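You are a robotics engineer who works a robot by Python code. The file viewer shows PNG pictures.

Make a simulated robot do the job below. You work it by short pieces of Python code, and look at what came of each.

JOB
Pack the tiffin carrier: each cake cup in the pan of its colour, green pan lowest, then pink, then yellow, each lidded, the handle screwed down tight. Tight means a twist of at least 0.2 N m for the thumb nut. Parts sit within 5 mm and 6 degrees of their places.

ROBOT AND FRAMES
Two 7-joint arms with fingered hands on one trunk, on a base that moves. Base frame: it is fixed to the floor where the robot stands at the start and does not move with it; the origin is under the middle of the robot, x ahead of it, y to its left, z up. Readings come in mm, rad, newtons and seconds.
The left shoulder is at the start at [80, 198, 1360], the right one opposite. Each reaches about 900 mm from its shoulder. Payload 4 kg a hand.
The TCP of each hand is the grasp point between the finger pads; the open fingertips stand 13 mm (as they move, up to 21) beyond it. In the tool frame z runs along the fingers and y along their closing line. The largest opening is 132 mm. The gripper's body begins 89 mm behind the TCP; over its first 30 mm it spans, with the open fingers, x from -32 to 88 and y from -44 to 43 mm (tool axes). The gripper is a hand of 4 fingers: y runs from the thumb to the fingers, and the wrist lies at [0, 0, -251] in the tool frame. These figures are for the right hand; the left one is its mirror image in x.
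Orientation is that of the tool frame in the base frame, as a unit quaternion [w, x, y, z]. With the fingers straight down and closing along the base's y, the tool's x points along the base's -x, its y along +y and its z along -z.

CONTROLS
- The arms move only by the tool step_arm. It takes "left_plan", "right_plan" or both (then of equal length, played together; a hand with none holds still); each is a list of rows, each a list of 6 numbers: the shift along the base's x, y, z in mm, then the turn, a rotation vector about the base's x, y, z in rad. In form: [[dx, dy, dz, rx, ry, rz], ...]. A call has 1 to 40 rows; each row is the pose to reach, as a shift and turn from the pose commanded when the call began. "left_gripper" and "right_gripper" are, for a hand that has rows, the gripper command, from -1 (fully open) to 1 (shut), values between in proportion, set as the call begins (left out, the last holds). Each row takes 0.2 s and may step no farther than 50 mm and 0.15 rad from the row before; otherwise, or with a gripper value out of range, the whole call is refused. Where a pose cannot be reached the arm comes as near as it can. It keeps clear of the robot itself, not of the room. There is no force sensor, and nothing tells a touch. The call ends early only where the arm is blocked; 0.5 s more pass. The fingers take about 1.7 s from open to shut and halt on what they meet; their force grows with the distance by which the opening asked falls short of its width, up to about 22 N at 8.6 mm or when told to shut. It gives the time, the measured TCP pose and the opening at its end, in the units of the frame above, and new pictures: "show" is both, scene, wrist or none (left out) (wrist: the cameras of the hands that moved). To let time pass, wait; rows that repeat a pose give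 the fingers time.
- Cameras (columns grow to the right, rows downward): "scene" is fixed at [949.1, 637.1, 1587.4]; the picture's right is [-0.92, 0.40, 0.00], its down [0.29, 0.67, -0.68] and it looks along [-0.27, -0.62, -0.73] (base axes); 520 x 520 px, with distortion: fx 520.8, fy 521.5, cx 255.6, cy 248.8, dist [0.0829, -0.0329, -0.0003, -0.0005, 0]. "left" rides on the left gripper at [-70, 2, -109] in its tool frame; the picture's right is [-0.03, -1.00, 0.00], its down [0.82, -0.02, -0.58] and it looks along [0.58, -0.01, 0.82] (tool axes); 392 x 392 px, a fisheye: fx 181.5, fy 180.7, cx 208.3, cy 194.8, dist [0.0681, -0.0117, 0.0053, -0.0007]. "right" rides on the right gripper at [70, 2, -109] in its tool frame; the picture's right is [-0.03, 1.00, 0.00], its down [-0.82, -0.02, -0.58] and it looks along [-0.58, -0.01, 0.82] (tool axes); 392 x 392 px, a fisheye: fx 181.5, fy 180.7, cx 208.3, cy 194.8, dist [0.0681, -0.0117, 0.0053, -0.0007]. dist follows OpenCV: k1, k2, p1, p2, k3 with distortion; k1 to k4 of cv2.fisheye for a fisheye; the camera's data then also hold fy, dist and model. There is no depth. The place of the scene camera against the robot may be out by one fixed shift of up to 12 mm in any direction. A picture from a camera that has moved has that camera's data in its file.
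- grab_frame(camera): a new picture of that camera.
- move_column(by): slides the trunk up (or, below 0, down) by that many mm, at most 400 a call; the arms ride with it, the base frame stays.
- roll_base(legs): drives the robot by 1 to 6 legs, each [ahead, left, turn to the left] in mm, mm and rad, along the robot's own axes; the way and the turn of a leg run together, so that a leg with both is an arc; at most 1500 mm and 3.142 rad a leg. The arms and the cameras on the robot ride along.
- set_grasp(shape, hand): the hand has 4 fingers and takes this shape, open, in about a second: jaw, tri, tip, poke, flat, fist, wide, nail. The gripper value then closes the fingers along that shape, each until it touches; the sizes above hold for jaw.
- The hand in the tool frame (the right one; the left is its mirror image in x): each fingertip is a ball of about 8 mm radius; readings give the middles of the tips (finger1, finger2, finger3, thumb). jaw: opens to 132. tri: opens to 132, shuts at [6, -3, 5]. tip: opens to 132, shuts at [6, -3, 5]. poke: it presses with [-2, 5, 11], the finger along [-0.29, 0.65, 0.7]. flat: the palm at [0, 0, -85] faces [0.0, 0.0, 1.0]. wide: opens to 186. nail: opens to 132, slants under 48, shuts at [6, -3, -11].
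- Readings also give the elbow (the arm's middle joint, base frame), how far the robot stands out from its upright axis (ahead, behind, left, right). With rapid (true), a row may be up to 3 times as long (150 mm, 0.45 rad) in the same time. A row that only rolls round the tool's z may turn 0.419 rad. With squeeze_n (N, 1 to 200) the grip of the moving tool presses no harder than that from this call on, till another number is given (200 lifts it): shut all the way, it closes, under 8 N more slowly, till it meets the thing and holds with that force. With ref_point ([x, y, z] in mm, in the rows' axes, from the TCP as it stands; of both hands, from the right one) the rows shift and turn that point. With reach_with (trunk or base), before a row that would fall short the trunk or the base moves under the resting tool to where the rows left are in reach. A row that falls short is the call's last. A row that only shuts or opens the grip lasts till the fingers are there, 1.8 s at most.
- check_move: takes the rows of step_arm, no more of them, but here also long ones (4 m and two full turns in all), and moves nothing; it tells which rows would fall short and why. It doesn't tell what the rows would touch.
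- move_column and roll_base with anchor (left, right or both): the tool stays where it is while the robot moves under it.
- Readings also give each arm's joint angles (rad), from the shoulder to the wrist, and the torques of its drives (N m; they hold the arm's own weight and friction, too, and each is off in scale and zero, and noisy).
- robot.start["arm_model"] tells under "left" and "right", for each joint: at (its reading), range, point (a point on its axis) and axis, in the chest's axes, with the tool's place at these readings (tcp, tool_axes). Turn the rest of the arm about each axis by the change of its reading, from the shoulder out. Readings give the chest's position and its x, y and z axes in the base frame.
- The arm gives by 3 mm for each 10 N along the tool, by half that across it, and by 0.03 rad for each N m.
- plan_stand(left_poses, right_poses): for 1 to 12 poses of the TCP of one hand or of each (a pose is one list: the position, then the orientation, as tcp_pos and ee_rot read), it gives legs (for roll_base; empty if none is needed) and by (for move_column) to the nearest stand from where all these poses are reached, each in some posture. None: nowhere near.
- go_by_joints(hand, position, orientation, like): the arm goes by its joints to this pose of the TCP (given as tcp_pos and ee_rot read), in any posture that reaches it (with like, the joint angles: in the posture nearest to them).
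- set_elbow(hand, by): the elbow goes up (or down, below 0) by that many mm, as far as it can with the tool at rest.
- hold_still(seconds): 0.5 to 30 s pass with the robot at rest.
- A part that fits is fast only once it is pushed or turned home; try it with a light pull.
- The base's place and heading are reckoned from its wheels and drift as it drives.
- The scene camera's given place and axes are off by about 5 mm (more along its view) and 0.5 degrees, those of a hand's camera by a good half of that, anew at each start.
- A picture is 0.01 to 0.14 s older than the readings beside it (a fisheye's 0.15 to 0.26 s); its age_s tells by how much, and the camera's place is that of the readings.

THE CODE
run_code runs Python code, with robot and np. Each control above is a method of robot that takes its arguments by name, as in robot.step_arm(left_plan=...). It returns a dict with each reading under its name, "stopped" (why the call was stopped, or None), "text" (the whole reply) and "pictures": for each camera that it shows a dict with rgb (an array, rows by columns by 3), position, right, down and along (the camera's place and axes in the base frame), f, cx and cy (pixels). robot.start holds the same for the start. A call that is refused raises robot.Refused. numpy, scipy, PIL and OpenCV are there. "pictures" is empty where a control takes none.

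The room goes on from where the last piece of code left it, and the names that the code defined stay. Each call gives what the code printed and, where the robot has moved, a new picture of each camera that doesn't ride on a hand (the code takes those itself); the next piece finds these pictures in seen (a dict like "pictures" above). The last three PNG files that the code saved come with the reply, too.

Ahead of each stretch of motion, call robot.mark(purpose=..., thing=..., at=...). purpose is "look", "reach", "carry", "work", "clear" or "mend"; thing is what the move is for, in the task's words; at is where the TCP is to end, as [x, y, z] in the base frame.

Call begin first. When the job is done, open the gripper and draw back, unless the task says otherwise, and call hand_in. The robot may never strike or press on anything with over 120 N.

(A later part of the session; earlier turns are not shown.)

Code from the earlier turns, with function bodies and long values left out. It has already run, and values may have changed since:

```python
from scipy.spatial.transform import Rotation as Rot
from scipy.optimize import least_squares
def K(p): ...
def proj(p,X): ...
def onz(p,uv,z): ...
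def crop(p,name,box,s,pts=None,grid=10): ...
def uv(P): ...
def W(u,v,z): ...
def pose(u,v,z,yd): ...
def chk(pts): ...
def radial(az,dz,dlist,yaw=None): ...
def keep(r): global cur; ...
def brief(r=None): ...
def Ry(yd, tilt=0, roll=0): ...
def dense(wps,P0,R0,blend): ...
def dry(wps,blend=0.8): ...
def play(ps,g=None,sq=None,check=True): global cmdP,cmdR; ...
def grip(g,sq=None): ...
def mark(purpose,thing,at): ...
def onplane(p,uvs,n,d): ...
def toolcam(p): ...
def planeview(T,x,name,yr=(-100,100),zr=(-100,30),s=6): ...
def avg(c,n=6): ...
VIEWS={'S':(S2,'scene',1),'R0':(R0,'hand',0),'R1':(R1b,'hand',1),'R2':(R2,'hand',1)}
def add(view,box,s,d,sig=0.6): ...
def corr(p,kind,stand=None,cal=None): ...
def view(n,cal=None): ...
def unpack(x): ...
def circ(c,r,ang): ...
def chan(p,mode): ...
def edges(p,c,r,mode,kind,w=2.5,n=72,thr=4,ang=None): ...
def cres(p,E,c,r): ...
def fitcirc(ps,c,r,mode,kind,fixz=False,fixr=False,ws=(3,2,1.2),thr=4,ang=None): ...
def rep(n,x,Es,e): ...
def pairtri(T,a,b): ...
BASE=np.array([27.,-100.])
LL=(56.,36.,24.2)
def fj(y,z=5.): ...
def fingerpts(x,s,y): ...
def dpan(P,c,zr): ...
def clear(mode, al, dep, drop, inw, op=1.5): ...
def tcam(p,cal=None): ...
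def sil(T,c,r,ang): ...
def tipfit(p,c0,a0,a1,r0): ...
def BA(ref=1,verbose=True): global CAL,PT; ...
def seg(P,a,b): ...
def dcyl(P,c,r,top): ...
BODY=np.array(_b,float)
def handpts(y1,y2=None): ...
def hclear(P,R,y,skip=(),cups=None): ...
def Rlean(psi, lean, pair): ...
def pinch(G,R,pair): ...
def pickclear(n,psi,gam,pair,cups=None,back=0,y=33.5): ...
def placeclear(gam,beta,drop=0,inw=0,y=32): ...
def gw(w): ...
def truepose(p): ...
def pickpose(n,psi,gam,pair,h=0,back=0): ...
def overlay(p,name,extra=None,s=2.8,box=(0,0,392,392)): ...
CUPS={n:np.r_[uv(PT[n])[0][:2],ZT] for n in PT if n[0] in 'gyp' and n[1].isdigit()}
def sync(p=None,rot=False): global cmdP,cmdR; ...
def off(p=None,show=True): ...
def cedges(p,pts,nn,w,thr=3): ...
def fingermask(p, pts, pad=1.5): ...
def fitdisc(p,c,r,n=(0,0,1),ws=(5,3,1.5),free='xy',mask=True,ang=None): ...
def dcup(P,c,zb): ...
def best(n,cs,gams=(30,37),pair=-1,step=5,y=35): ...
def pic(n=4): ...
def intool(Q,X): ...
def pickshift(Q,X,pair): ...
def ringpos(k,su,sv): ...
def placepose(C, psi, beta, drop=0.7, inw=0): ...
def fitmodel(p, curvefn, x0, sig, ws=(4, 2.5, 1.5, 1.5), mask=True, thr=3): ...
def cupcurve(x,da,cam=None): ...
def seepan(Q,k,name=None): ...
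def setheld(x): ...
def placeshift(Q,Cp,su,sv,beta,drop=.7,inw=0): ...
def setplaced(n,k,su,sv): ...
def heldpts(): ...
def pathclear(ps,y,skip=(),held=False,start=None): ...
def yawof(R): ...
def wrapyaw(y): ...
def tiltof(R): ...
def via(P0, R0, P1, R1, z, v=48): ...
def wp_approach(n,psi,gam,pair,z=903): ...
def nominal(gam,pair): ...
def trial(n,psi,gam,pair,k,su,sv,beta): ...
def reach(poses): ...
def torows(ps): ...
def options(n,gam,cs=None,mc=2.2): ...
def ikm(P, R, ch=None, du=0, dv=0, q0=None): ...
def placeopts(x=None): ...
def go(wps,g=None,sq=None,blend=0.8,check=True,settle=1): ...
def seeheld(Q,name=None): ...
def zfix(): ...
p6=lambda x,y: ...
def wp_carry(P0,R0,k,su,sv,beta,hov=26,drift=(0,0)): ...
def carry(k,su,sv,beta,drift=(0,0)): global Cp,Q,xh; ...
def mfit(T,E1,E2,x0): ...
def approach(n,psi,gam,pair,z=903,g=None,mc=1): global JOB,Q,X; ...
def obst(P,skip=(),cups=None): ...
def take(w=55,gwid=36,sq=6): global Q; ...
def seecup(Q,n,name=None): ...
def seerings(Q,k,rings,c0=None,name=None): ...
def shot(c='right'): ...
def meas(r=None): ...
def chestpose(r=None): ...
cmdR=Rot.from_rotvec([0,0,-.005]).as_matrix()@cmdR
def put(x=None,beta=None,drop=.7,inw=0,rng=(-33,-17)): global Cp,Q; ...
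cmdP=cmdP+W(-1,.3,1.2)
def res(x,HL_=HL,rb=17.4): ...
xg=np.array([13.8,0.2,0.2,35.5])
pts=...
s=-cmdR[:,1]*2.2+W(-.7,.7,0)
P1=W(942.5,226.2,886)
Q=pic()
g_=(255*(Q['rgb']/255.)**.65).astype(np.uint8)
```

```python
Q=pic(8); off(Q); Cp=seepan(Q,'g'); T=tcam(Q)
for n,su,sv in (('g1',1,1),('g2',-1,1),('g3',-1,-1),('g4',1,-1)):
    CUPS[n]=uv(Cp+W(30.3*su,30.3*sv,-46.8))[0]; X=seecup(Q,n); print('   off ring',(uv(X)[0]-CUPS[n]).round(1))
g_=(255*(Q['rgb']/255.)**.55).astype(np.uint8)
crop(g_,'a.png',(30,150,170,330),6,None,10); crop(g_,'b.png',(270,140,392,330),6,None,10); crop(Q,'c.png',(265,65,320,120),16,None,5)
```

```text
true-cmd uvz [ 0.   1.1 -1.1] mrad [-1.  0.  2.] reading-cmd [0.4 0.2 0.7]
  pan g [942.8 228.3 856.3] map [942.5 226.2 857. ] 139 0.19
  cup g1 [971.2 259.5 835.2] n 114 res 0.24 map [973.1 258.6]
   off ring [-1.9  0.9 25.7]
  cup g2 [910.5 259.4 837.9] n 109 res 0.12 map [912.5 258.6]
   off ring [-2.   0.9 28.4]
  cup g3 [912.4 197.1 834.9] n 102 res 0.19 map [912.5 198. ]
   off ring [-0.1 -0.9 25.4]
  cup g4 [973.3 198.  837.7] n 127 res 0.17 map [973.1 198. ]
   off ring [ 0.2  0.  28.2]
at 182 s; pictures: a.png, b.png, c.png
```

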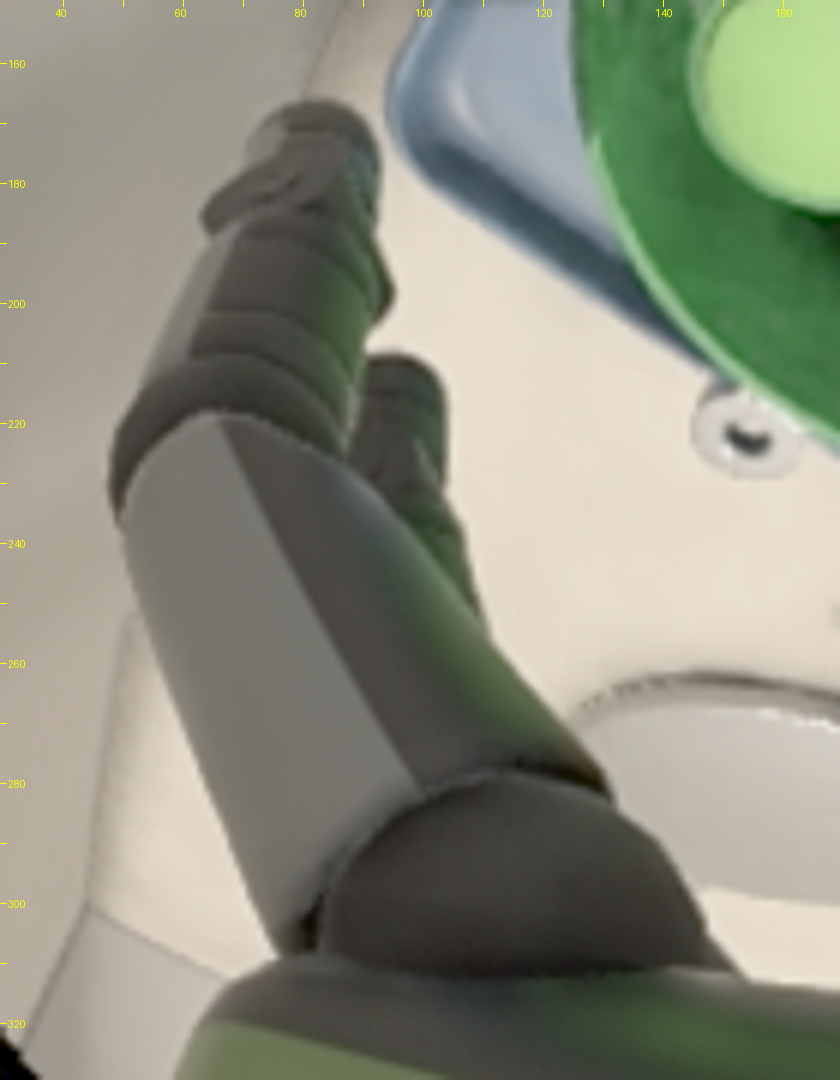

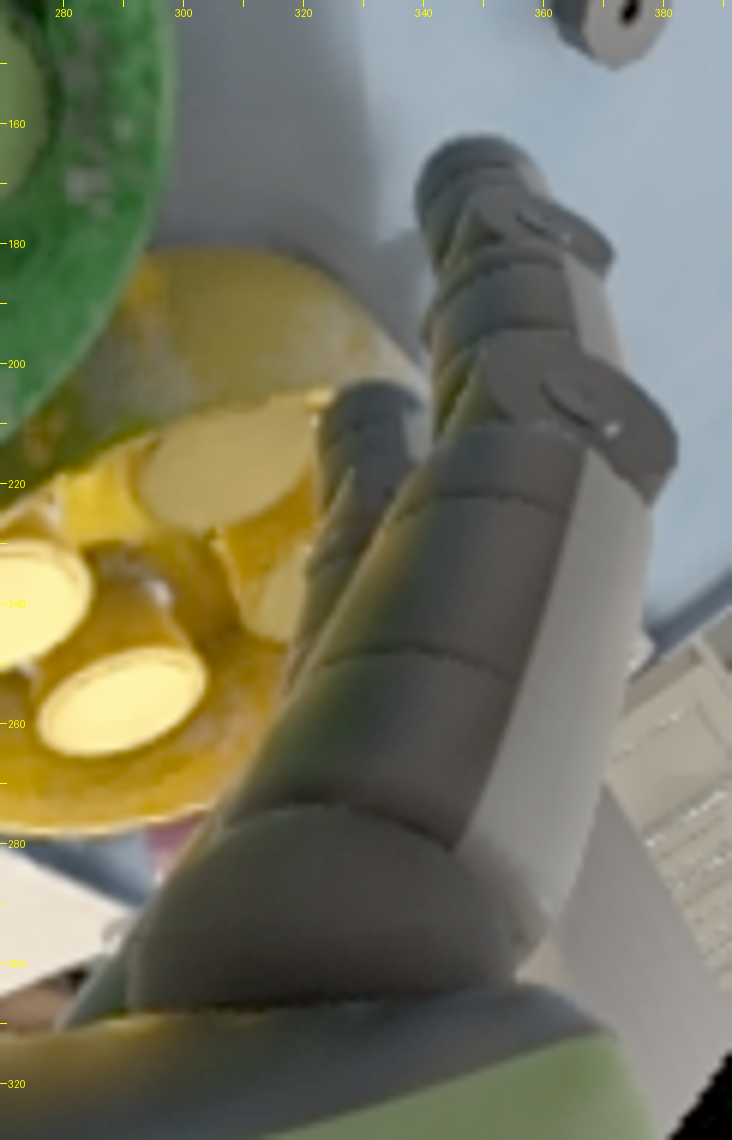

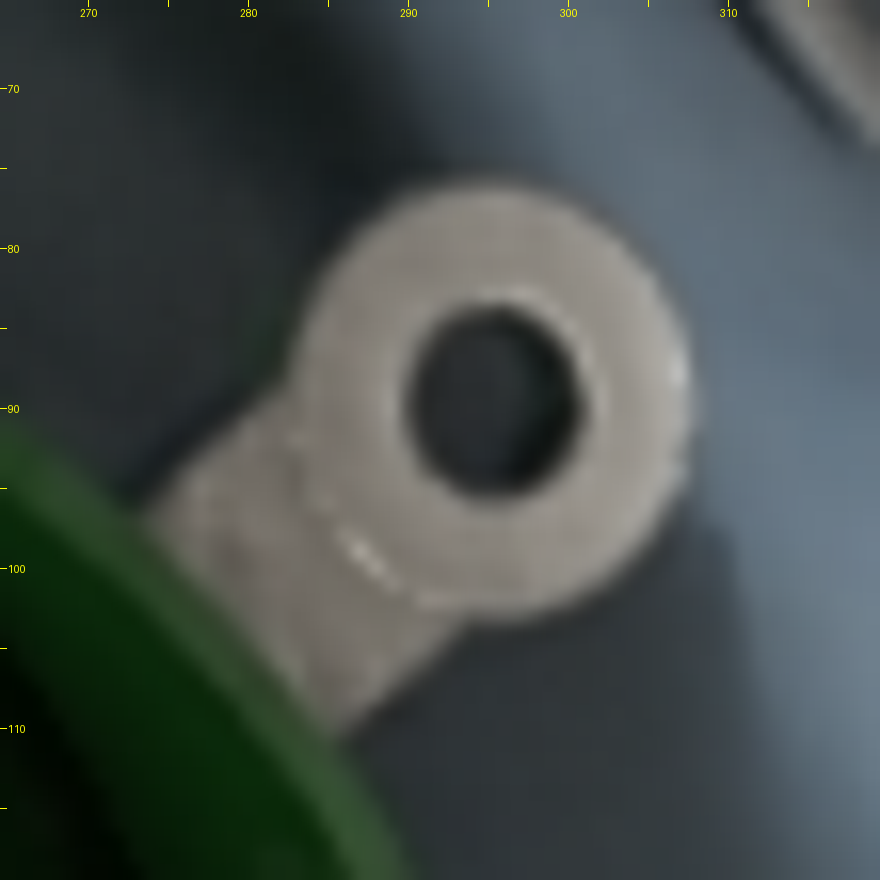

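```python
ex=np.array([1.,0,0])
print('PIP',onplane(T,[(366,207)],ex,29).round(1),'DIP',onplane(T,[(359,177)],ex,27.5).round(1),'tip',onplane(T,[(349,172)],ex,18).round(1),proj(T,[[18,101,-12],[18,-101,-12]]).round(1))
vq=corr(Q,'hand')
def ear(p,X,name=None,rs=(11.3,5.3),fixz=True,n=(0,0,1),ws=(3,2,1.5),sz=.01):
    n=np.array(n,float); a=np.cross(n,[0,1,0]); a/=np.linalg.norm(a); b=np.cross(n,a); an=np.linspace(0,2*np.pi,32,endpoint=False)
    fn=lambda x,da: np.concatenate([x[:3]+r*(np.cos(an+da)[:,None]*a+np.sin(an+da)[:,None]*b) for r in x[3:5]])
    x,k,e,cv=fitmodel(p,fn,np.r_[X,rs],[4,4,sz,.4,.4],ws=ws,mask=False)
    if name: m=cv.mean(0).astype(int); crop(p,name,(m[0]-25,m[1]-25,m[0]+25,m[1]+25),14,cv,5)
    return x,k,e
e1=onz(vq,[(295.3,89.7)],846.3)[0]; e2=onz(vq,[(153.8,221.3)],846.3)[0]; print(uv(e1).round(1),uv(e2).round(1))
for e,nm in ((e1,'a.png'),(e2,'b.png')):
    x,k,r=ear(vq,e,nm); print(uv(x[:3])[0].round(1),x[3:].round(2),k,r)
```

```text
PIP [[ 29.   64.2 -58.2]] DIP [[ 27.5  84.  -30. ]] tip [[18.  98.5 -6.4]] [[356.  176. ]
 [ 69.9 182.3]]
[[943.5 134.1 846.3]] [[942.7 321.  846.3]]
[943.4 134.  846.3] [10.83  4.68] 63 0.09
[941.3 322.5 846.3] [11.6   4.39] 51 0.21
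at 182 s; pictures: a.png, b.png
```

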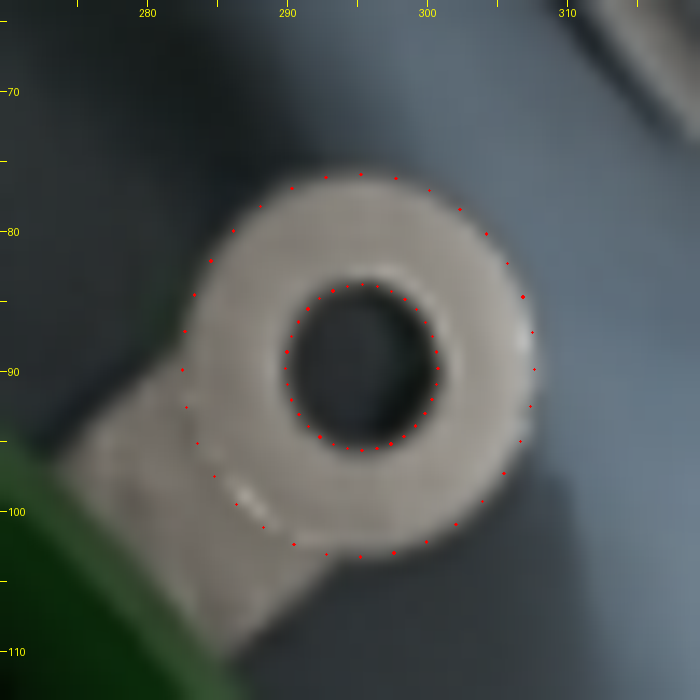

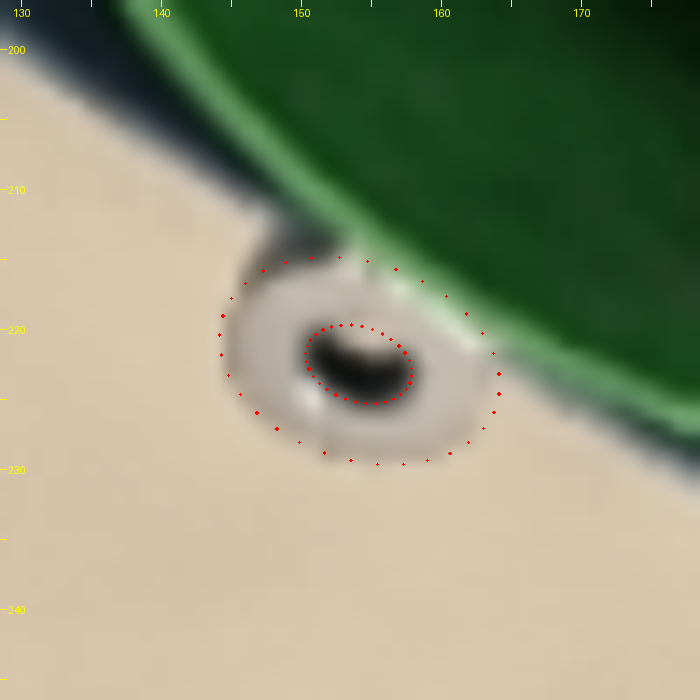

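```python
def gW(w): return 1-2*w/186.
Pt,Rt=truepose(Q); tgt=cmdP+(Cp-[0,0,11.5]-Pt); print(uv(tgt)[0])
mark('reach','green pan',tgt); go([(tgt,None,22)],g=gW(174),sq=200,blend=.6,settle=0); print(cur['right_fingertips'],cur['right_gripper_width'])
grip(gW(128),200); print(cur['right_fingertips'],cur['right_gripper_width']); brief()
Q=pic(); off(Q); g_=(255*(Q['rgb']/255.)**.65).astype(np.uint8); crop(g_,'a.png',(0,0,392,392),2.8,None,20)
```

```text
[942.79 227.17 845.87]
[[18.2, 95.1, -7.1], [-18.0, 93.2, -6.8], [-18.1, -93.8, -7.0], [17.2, -93.9, -9.4]] 172.5
[[18.2, 78.7, 1.9], [-17.8, 77.5, 2.0], [-18.3, -77.2, 2.4], [19.3, -76.8, 1.8]] 141.2
t 184.3 stop None uvz [944.8 230.9 846.9] yaw 135.0 zax [-0. -0. -1.] w 141.2 chest 1309.7 q [ 0.9   0.59  0.24  0.91  2.38  2.16 -1.62]
  true-cmd uvz [0.8 0.9 0.8] mrad [-3.  2.  3.] reading-cmd [0.1 0.7 1. ]
at 184 s; pictures: scene, a.png
```

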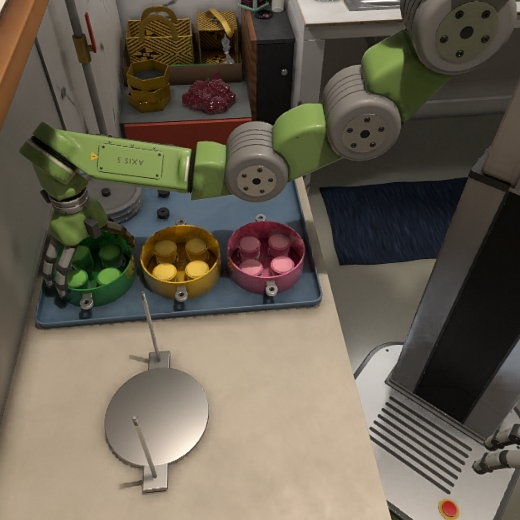

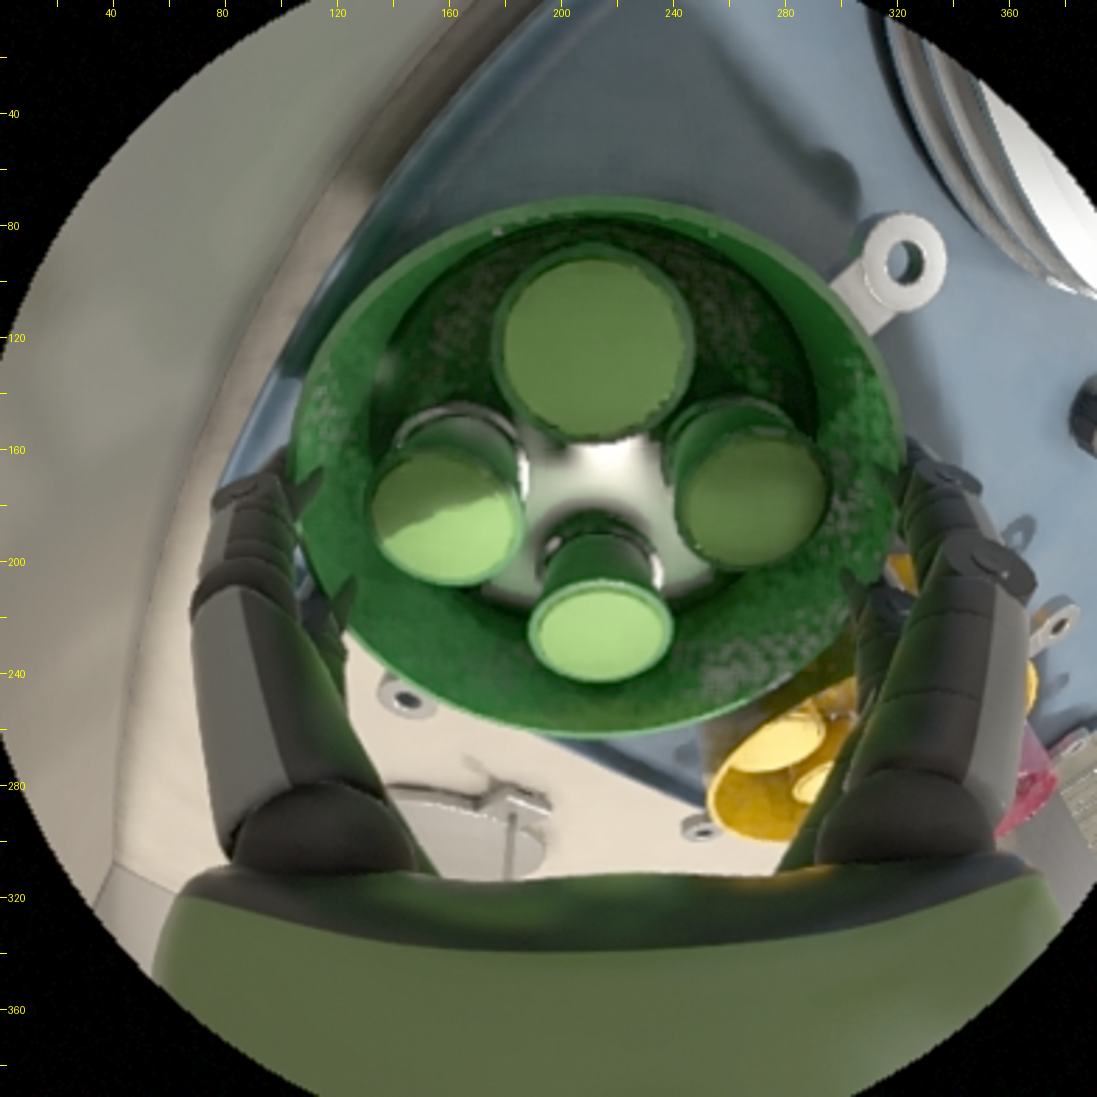

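```python
def panfit(Q,x0=(0,0,-10,0,0),name=None,phi=None):
    # pan in the tool frame: rim centre, tilts (rad about x,y), and ear azimuth
    T=tcam(Q); an=np.linspace(0,2*np.pi,120,endpoint=False)
    def rim(x,a,r=73.4,dz=0):
        R=Rot.from_rotvec([x[3],x[4],0]).as_matrix(); return x[:3]+np.c_[r*np.cos(a),r*np.sin(a),np.full(len(a),dz)]@R.T
    x=np.array(x0,float)
    for w in (4,2.5,1.5):
        q=proj(T,rim(x,an)); qo=proj(T,rim(x,an,74.4))-q; nn=qo/np.linalg.norm(qo,axis=1)[:,None]
        ok=np.abs(np.cos(an))>.5
        E=cedges(T,proj(T,rim(x,an,74.3))[ok],nn[ok],w,3); k=np.where(ok)[0][E[:,2].astype(int)]
        f=lambda y: np.r_[((proj(T,rim(y,an,74.3))[k]-E[:,:2])*nn[k]).sum(1),(y-x0)/[5,5,2,.02,.02]*.3]
        o=least_squares(f,x,loss='cauchy',f_scale=.4); x=o.x
    if name: crop((255*(Q['rgb']/255.)**.65).astype(np.uint8),name,(90,55,350,275),4.2,proj(T,rim(x,an,74.3)),20)
    return x,len(E),round(float(np.median(abs(o.fun))),2)
def ears(Q,g1,g2,z,names=(None,None)):
    T=tcam(Q); out=[]
    for g,nm in zip((g1,g2),names):
        x,k,e=ear(T,onz(T,[g],z)[0],nm,rs=(11,4.8)); out.append((x[:3],proj(T,x[:3])[0],k,e))
    return out
Q0=Q; print(panfit(Q0)); E0=ears(Q0,(323,93),(145,249),0.); print(E0)
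mark('carry','green pan',W(817,521,852))
ch0=cur['chest position'][2]; keep(robot.move_column(by=40)); cmdP=cmdP+[0,0,40]; brief(); print(cur['right_fingertips'],cur['chest position'][2]-ch0)
Q=pic(); off(Q); print(panfit(Q,name='a.png')); E1=ears(Q,E0[0][1],E0[1][1],0.,('b.png','c.png')); print(E1)
```

```text
(array([ 0.05, -3.13, -9.41, -0.06,  0.  ]), 67, 0.2)
[(array([67.61, 66.07,  0.  ]), array([323.13,  93.54]), 64, 0.1), (array([-68.43, -67.  ,  -0.  ]), array([145.29, 249.87]), 60, 0.17)]
t 185.5 stop None uvz [945.9 230.5 885.6] yaw 135.0 zax [-0. -0. -1.] w 139.7 chest 1352.0 q [ 0.9   0.58  0.26  0.9   2.4   2.15 -1.61]
[[18.2, 78.7, 1.9], [-17.8, 77.5, 2.0], [-18.3, -77.2, 2.4], [19.3, -76.8, 1.8]] 42.299999999999955
  true-cmd uvz [ 1.4  0.6 -1.7] mrad [-0.  1.  3.] reading-cmd [ 1.2  0.3 -0.3]
(array([-0.06, -2.63, -8.99, -0.03,  0.01]), 63, 0.34)
[(array([67.54, 65.64,  0.  ]), array([322.52,  93.56]), 64, 0.11), (array([-68.86, -67.05,  -0.  ]), array([145.35, 250.13]), 60, 0.15)]
at 185 s; pictures: scene, a.png, b.png, c.png
```

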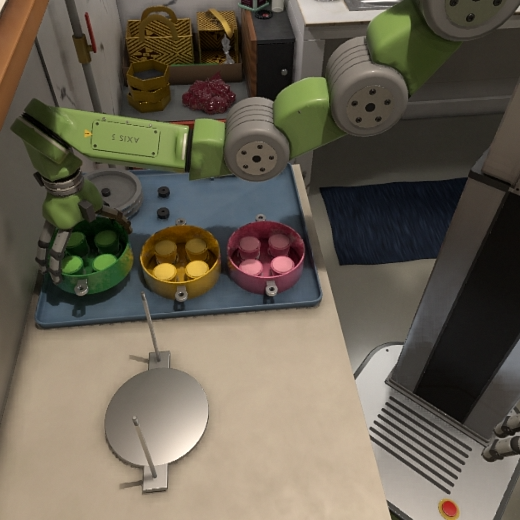

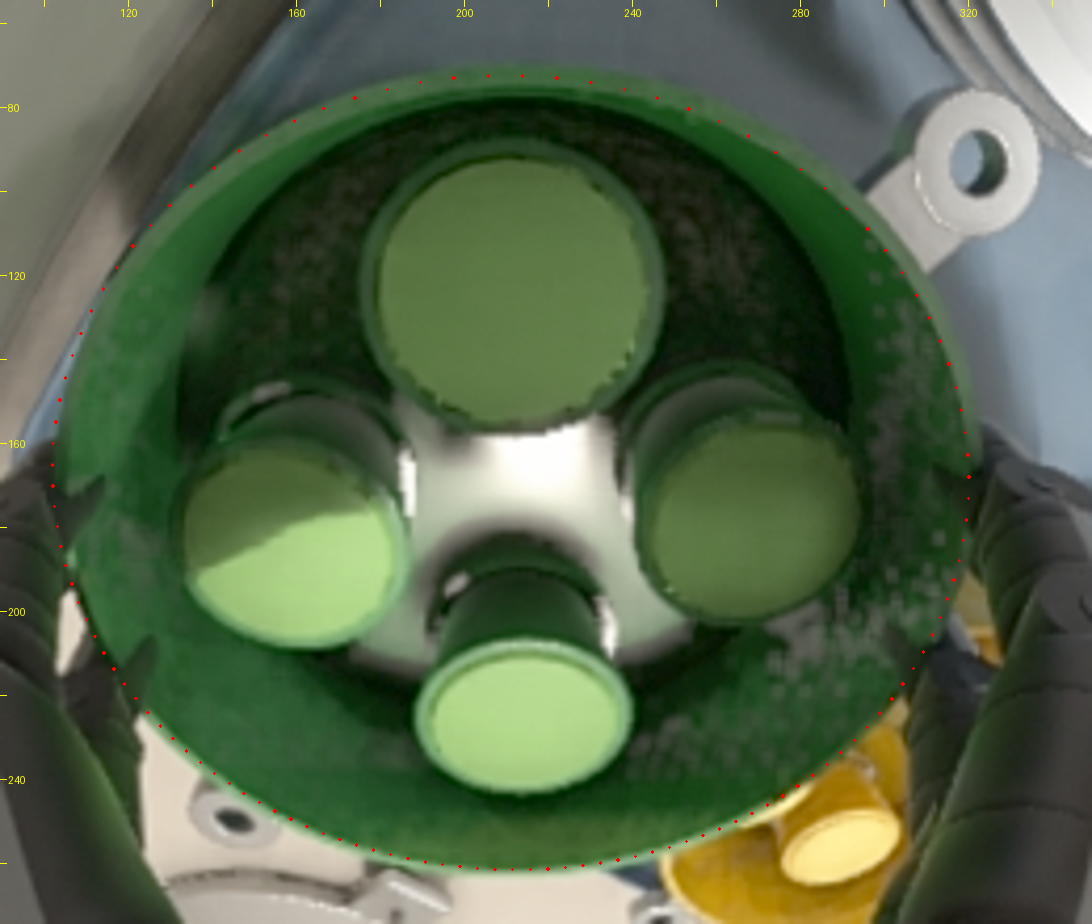

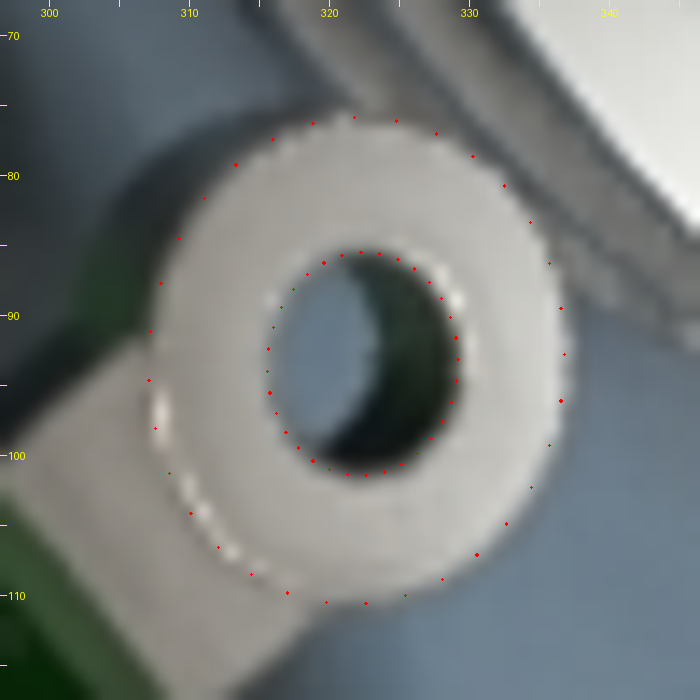

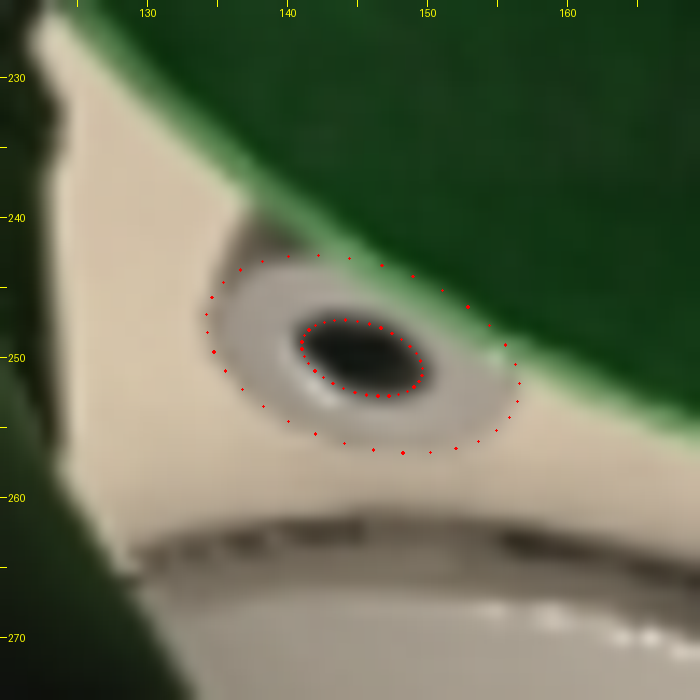

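```python
RODS=np.array([[818,427.6,996],[816,615,996.]])
def panclear(ps,hb=39):
    out=[]
    for P,R in ps:
        c=uv(P)[0]
        for r in RODS:
            a=np.hypot(*(c[:2]-r[:2]))-74.5-3; b=c[2]-hb-r[2]; out.append(round(max(a,b),1))
    return min(out)
e=np.array([67.54,65.64,0])*1; T=tcam(Q); EAR=[onz(T,[a[1]],-1.3)[0] for a in E1]; print(EAR,np.linalg.norm(EAR[0]-EAR[1]))
def threadpose(EAR,R1,R2,h):
    # pose that puts the ears' tops h above the rods' tops
    R=Ry(135); a=R@(EAR[1]-EAR[0]); b=R2-R1; d=np.arctan2(b[1],b[0])-np.arctan2(a[1],a[0]); R=Rot.from_euler('z',d).as_matrix()@R
    return (R1+R2)/2+[0,0,h]-R@(EAR[0]+EAR[1])/2,R
P,R=threadpose(EAR,W(*RODS[0]),W(*RODS[1]),24); print(uv(P)[0],yawof(R))
w=[(W(936,262,975),None,38),(W(880,380,1048),None,45),(np.r_[P[:2],1048],R,42),(P,R,20)]
ps=dense(w,cmdP,cmdR,1.); print(len(ps),panclear(ps),pathclear(ps,78,('pang','g1','g2','g3','g4')))
assert panclear(ps)>8
go(w,blend=1.); brief(); print(cur['right_fingertips'])
Q=pic(6); off(Q); S=avg('scene'); crop(Q,'a.png',(0,0,392,392),2.8,None,20); crop(S,'b.png',(70,230,250,510),4,None,10)
```

```text
[array([67.57, 64.81, -1.3 ]), array([-67.13, -66.24,  -1.3 ])] 187.93072679833705
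[ 816.34  520.95 1018.7 ] 134.82438553943678
code24:9: RuntimeWarning: The iteration is not making good progress, as measured by the 
 improvement from the last five Jacobian evaluations.
  a=fsolve(lambda a: ch(a)[-1]-[y,z],[.5,.6]); return ch(a)
13 11.3 [(35.0, 'pany', 0), (39.7, 'wall', 0), (40.9, 'wall', 1)]
t 188.6 stop None uvz [ 818.2  525.6 1019.3] yaw 135.0 zax [-0. -0. -1.] w 139.4 chest 1374.6 q [ 0.28  0.21  0.89  0.95  1.89  2.81 -1.5 ]
[[18.2, 78.7, 1.9], [-17.8, 77.5, 2.0], [-18.3, -77.2, 2.4], [19.3, -76.8, 1.8]]
  true-cmd uvz [ 1.1  1.9 -0.4] mrad [-3.  2.  4.] reading-cmd [-0.   1.7  0.6]
scene frame noise 1.095876720949427 [[949.1, 637.2, 1587.4], [949.1, 637.2, 1587.4]]
at 189 s; pictures: scene, a.png, b.png
```

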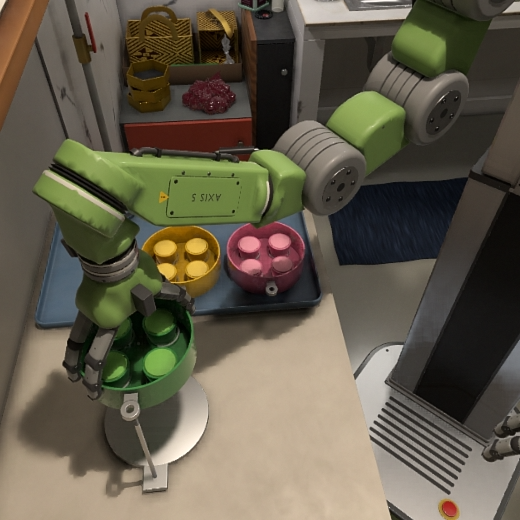

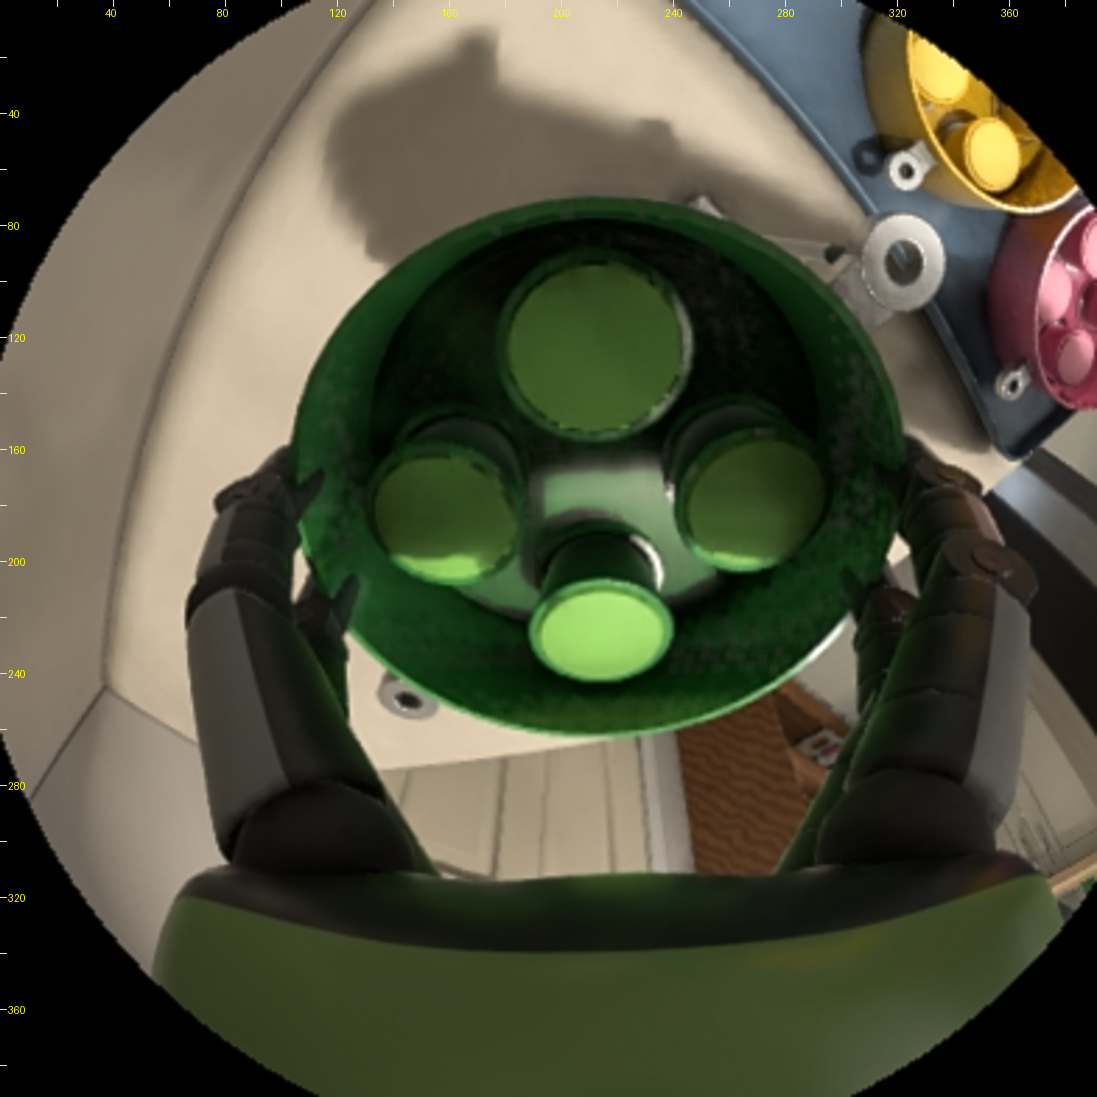

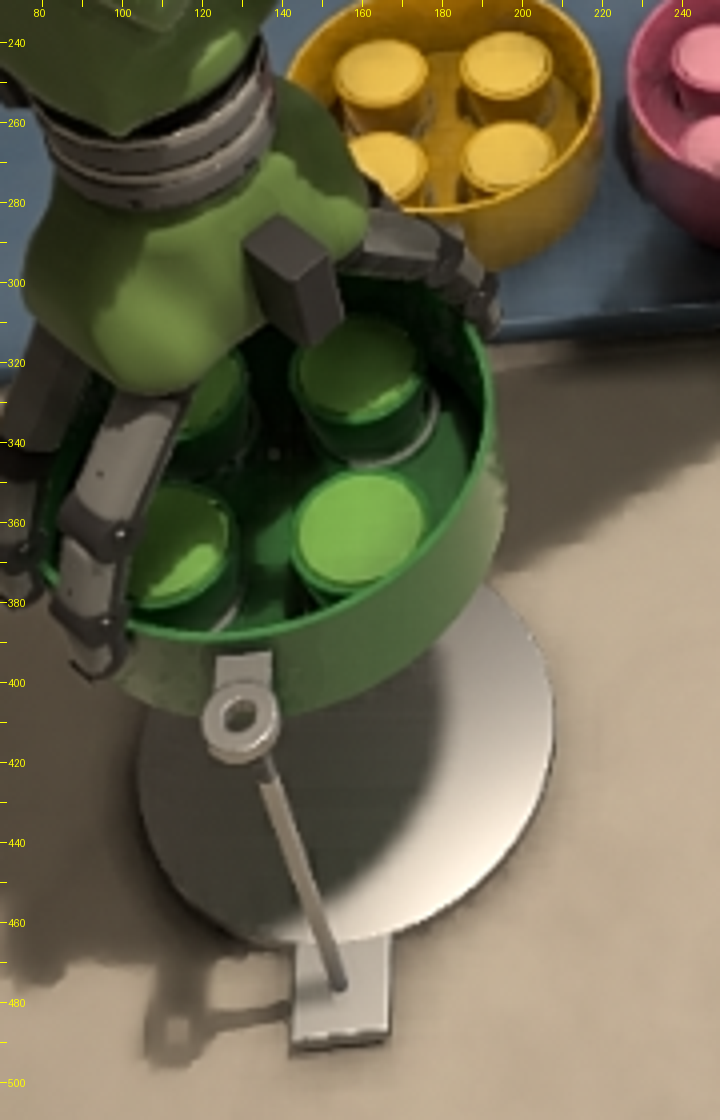

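```python
Q=pic(12); S=avg('scene',12); vs=corr(S,'scene'); vq=corr(Q,'hand')
zz=np.arange(812,997,4.)
crop((255*(Q['rgb']/255.)**.7).astype(np.uint8),'a.png',(240,62,345,122),10,proj(vq,np.array([W(818,427.6,z) for z in zz])),5)
crop(S,'b.png',(110,390,165,485),11,proj(vs,np.array([W(816,615,z) for z in zz])),5)
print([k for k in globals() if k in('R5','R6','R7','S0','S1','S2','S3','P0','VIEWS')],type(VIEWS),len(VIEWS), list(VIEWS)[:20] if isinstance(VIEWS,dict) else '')
crop(robot.start['pictures']['scene'],'c.png',(120,400,160,440),20,None,5)
```

```text
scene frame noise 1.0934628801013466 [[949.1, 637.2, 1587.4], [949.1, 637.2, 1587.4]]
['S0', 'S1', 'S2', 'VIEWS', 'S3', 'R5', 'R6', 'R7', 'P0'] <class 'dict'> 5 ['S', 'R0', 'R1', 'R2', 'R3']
at 189 s; pictures: a.png, b.png, c.png
```

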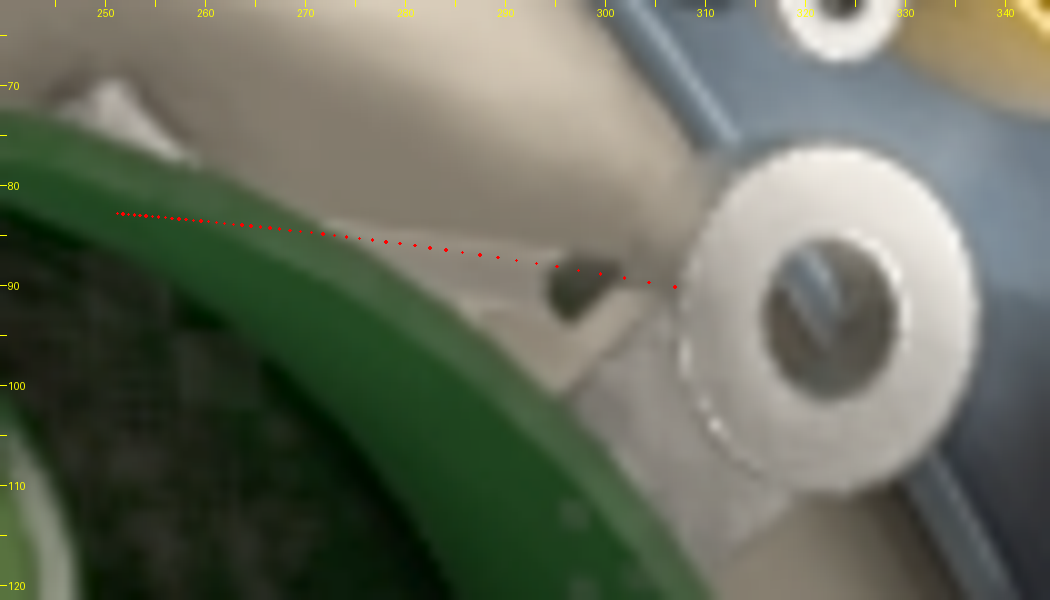

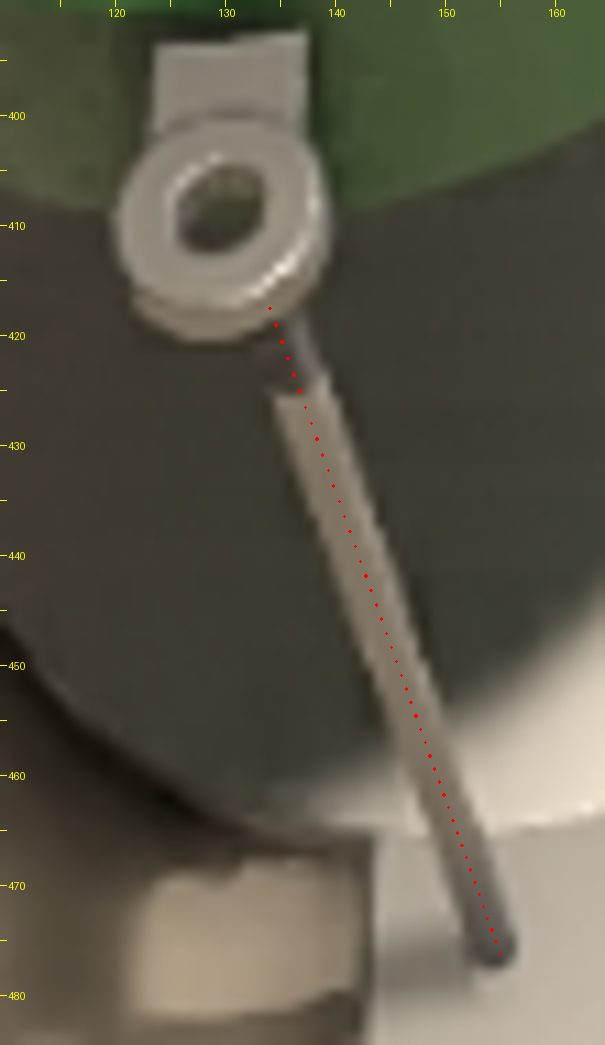

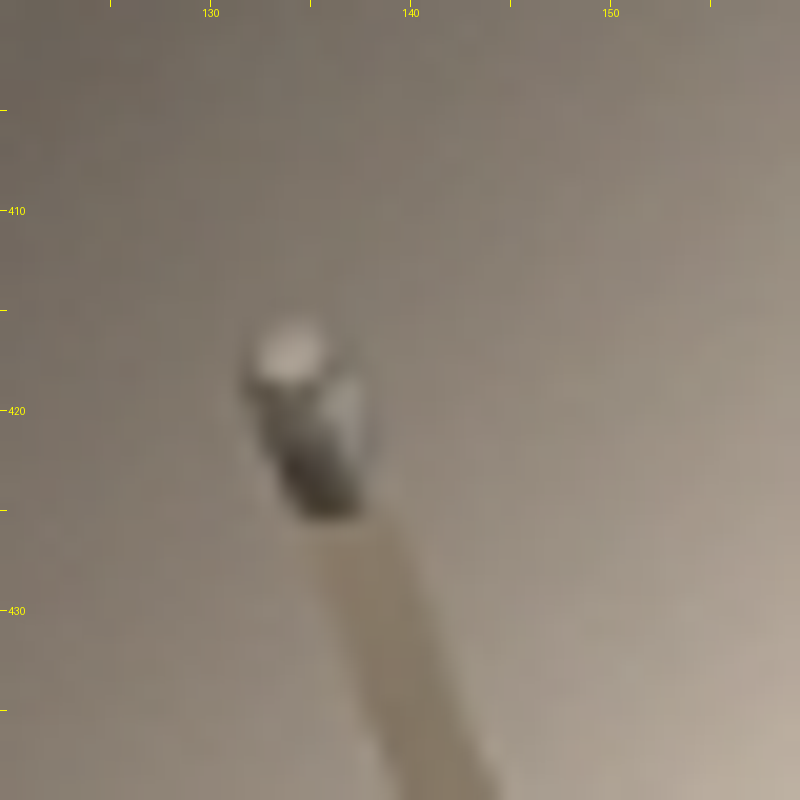

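```python
def enh(p,name,box,s,pts=None,grid=5,pc=(1,99),gam=1):
    rgb=(p['rgb'] if isinstance(p,dict) else p).copy(); a=rgb[max(box[1],0):box[3],max(box[0],0):box[2]].astype(float); lo,hi=np.percentile(a,pc)
    rgb[max(box[1],0):box[3],max(box[0],0):box[2]]=(np.clip((a-lo)/(hi-lo),0,1)**gam*255).astype(np.uint8); crop(rgb,name,box,s,pts,grid)
enh(Q,'a.png',(278,76,318,102),26,None,2,(5,85))
SS=VIEWS['S']; print(proj(corr(SS,'scene'),[W(*RODS[0]),W(818,427.6,812)]))
enh(SS,'b.png',(128,283,178,373),12)
enh(SS,'c.png',(125,408,175,495),12)
```

```text
Traceback (most recent call last):
  File "code131", line 6, in <module>
    SS=VIEWS['S']; print(proj(corr(SS,'scene'),[W(*RODS[0]),W(818,427.6,812)]))
                              ~~~~^^^^^^^^^^^^
  File "code21", line 18, in corr
    cal=cal or CAL; d=cal[kind]; C=camR(p); u_,s_,vt=np.linalg.svd(C); C=u_@vt
                                   ~~~~^^^
  File "code2", line 5, in camR
    def camR(p): return np.array([p['right'],p['down'],p['along']],float)
                                  ~^^^^^^^^^
TypeError: tuple indices must be integers or slices, not str
at 189 s; pictures: a.png
```

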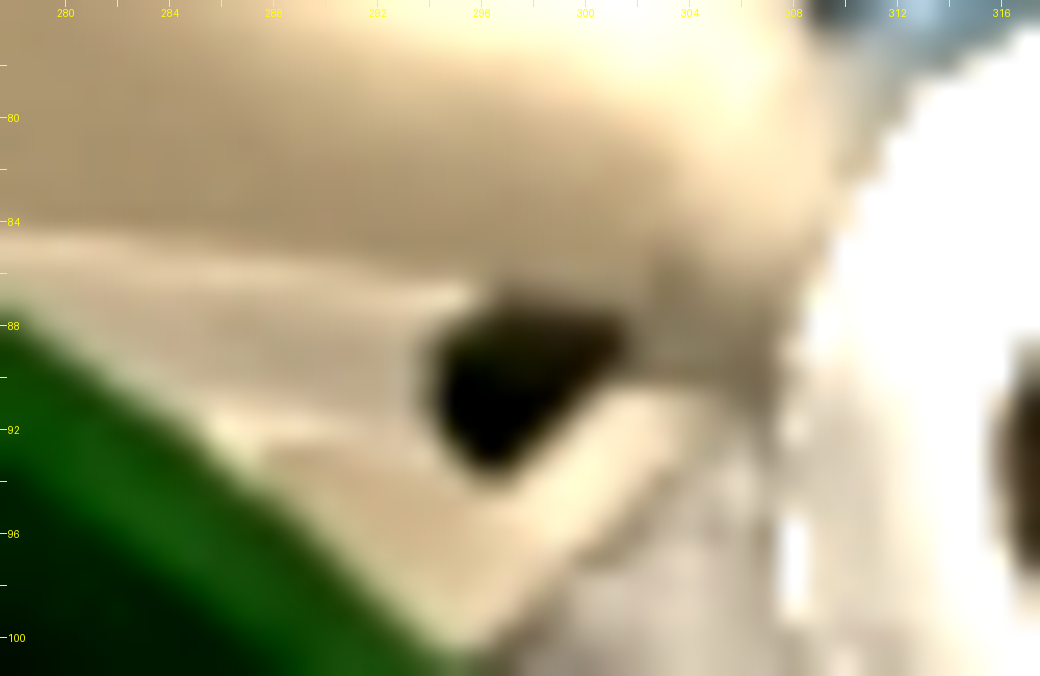

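```python
SS=VIEWS['S'][0]; vS=corr(SS,'scene'); print(proj(vS,[W(*RODS[0]),W(818,427.6,812)]))
enh(SS,'a.png',(135,285,157,315),32,None,2)
enh(SS,'b.png',(143,343,175,373),28,None,2)
enh(SS,'c.png',(138,460,172,495),28,None,2)
```

```text
[[141.48 291.82]
 [158.46 360.05]]
at 189 s; pictures: a.png, b.png, c.png
```

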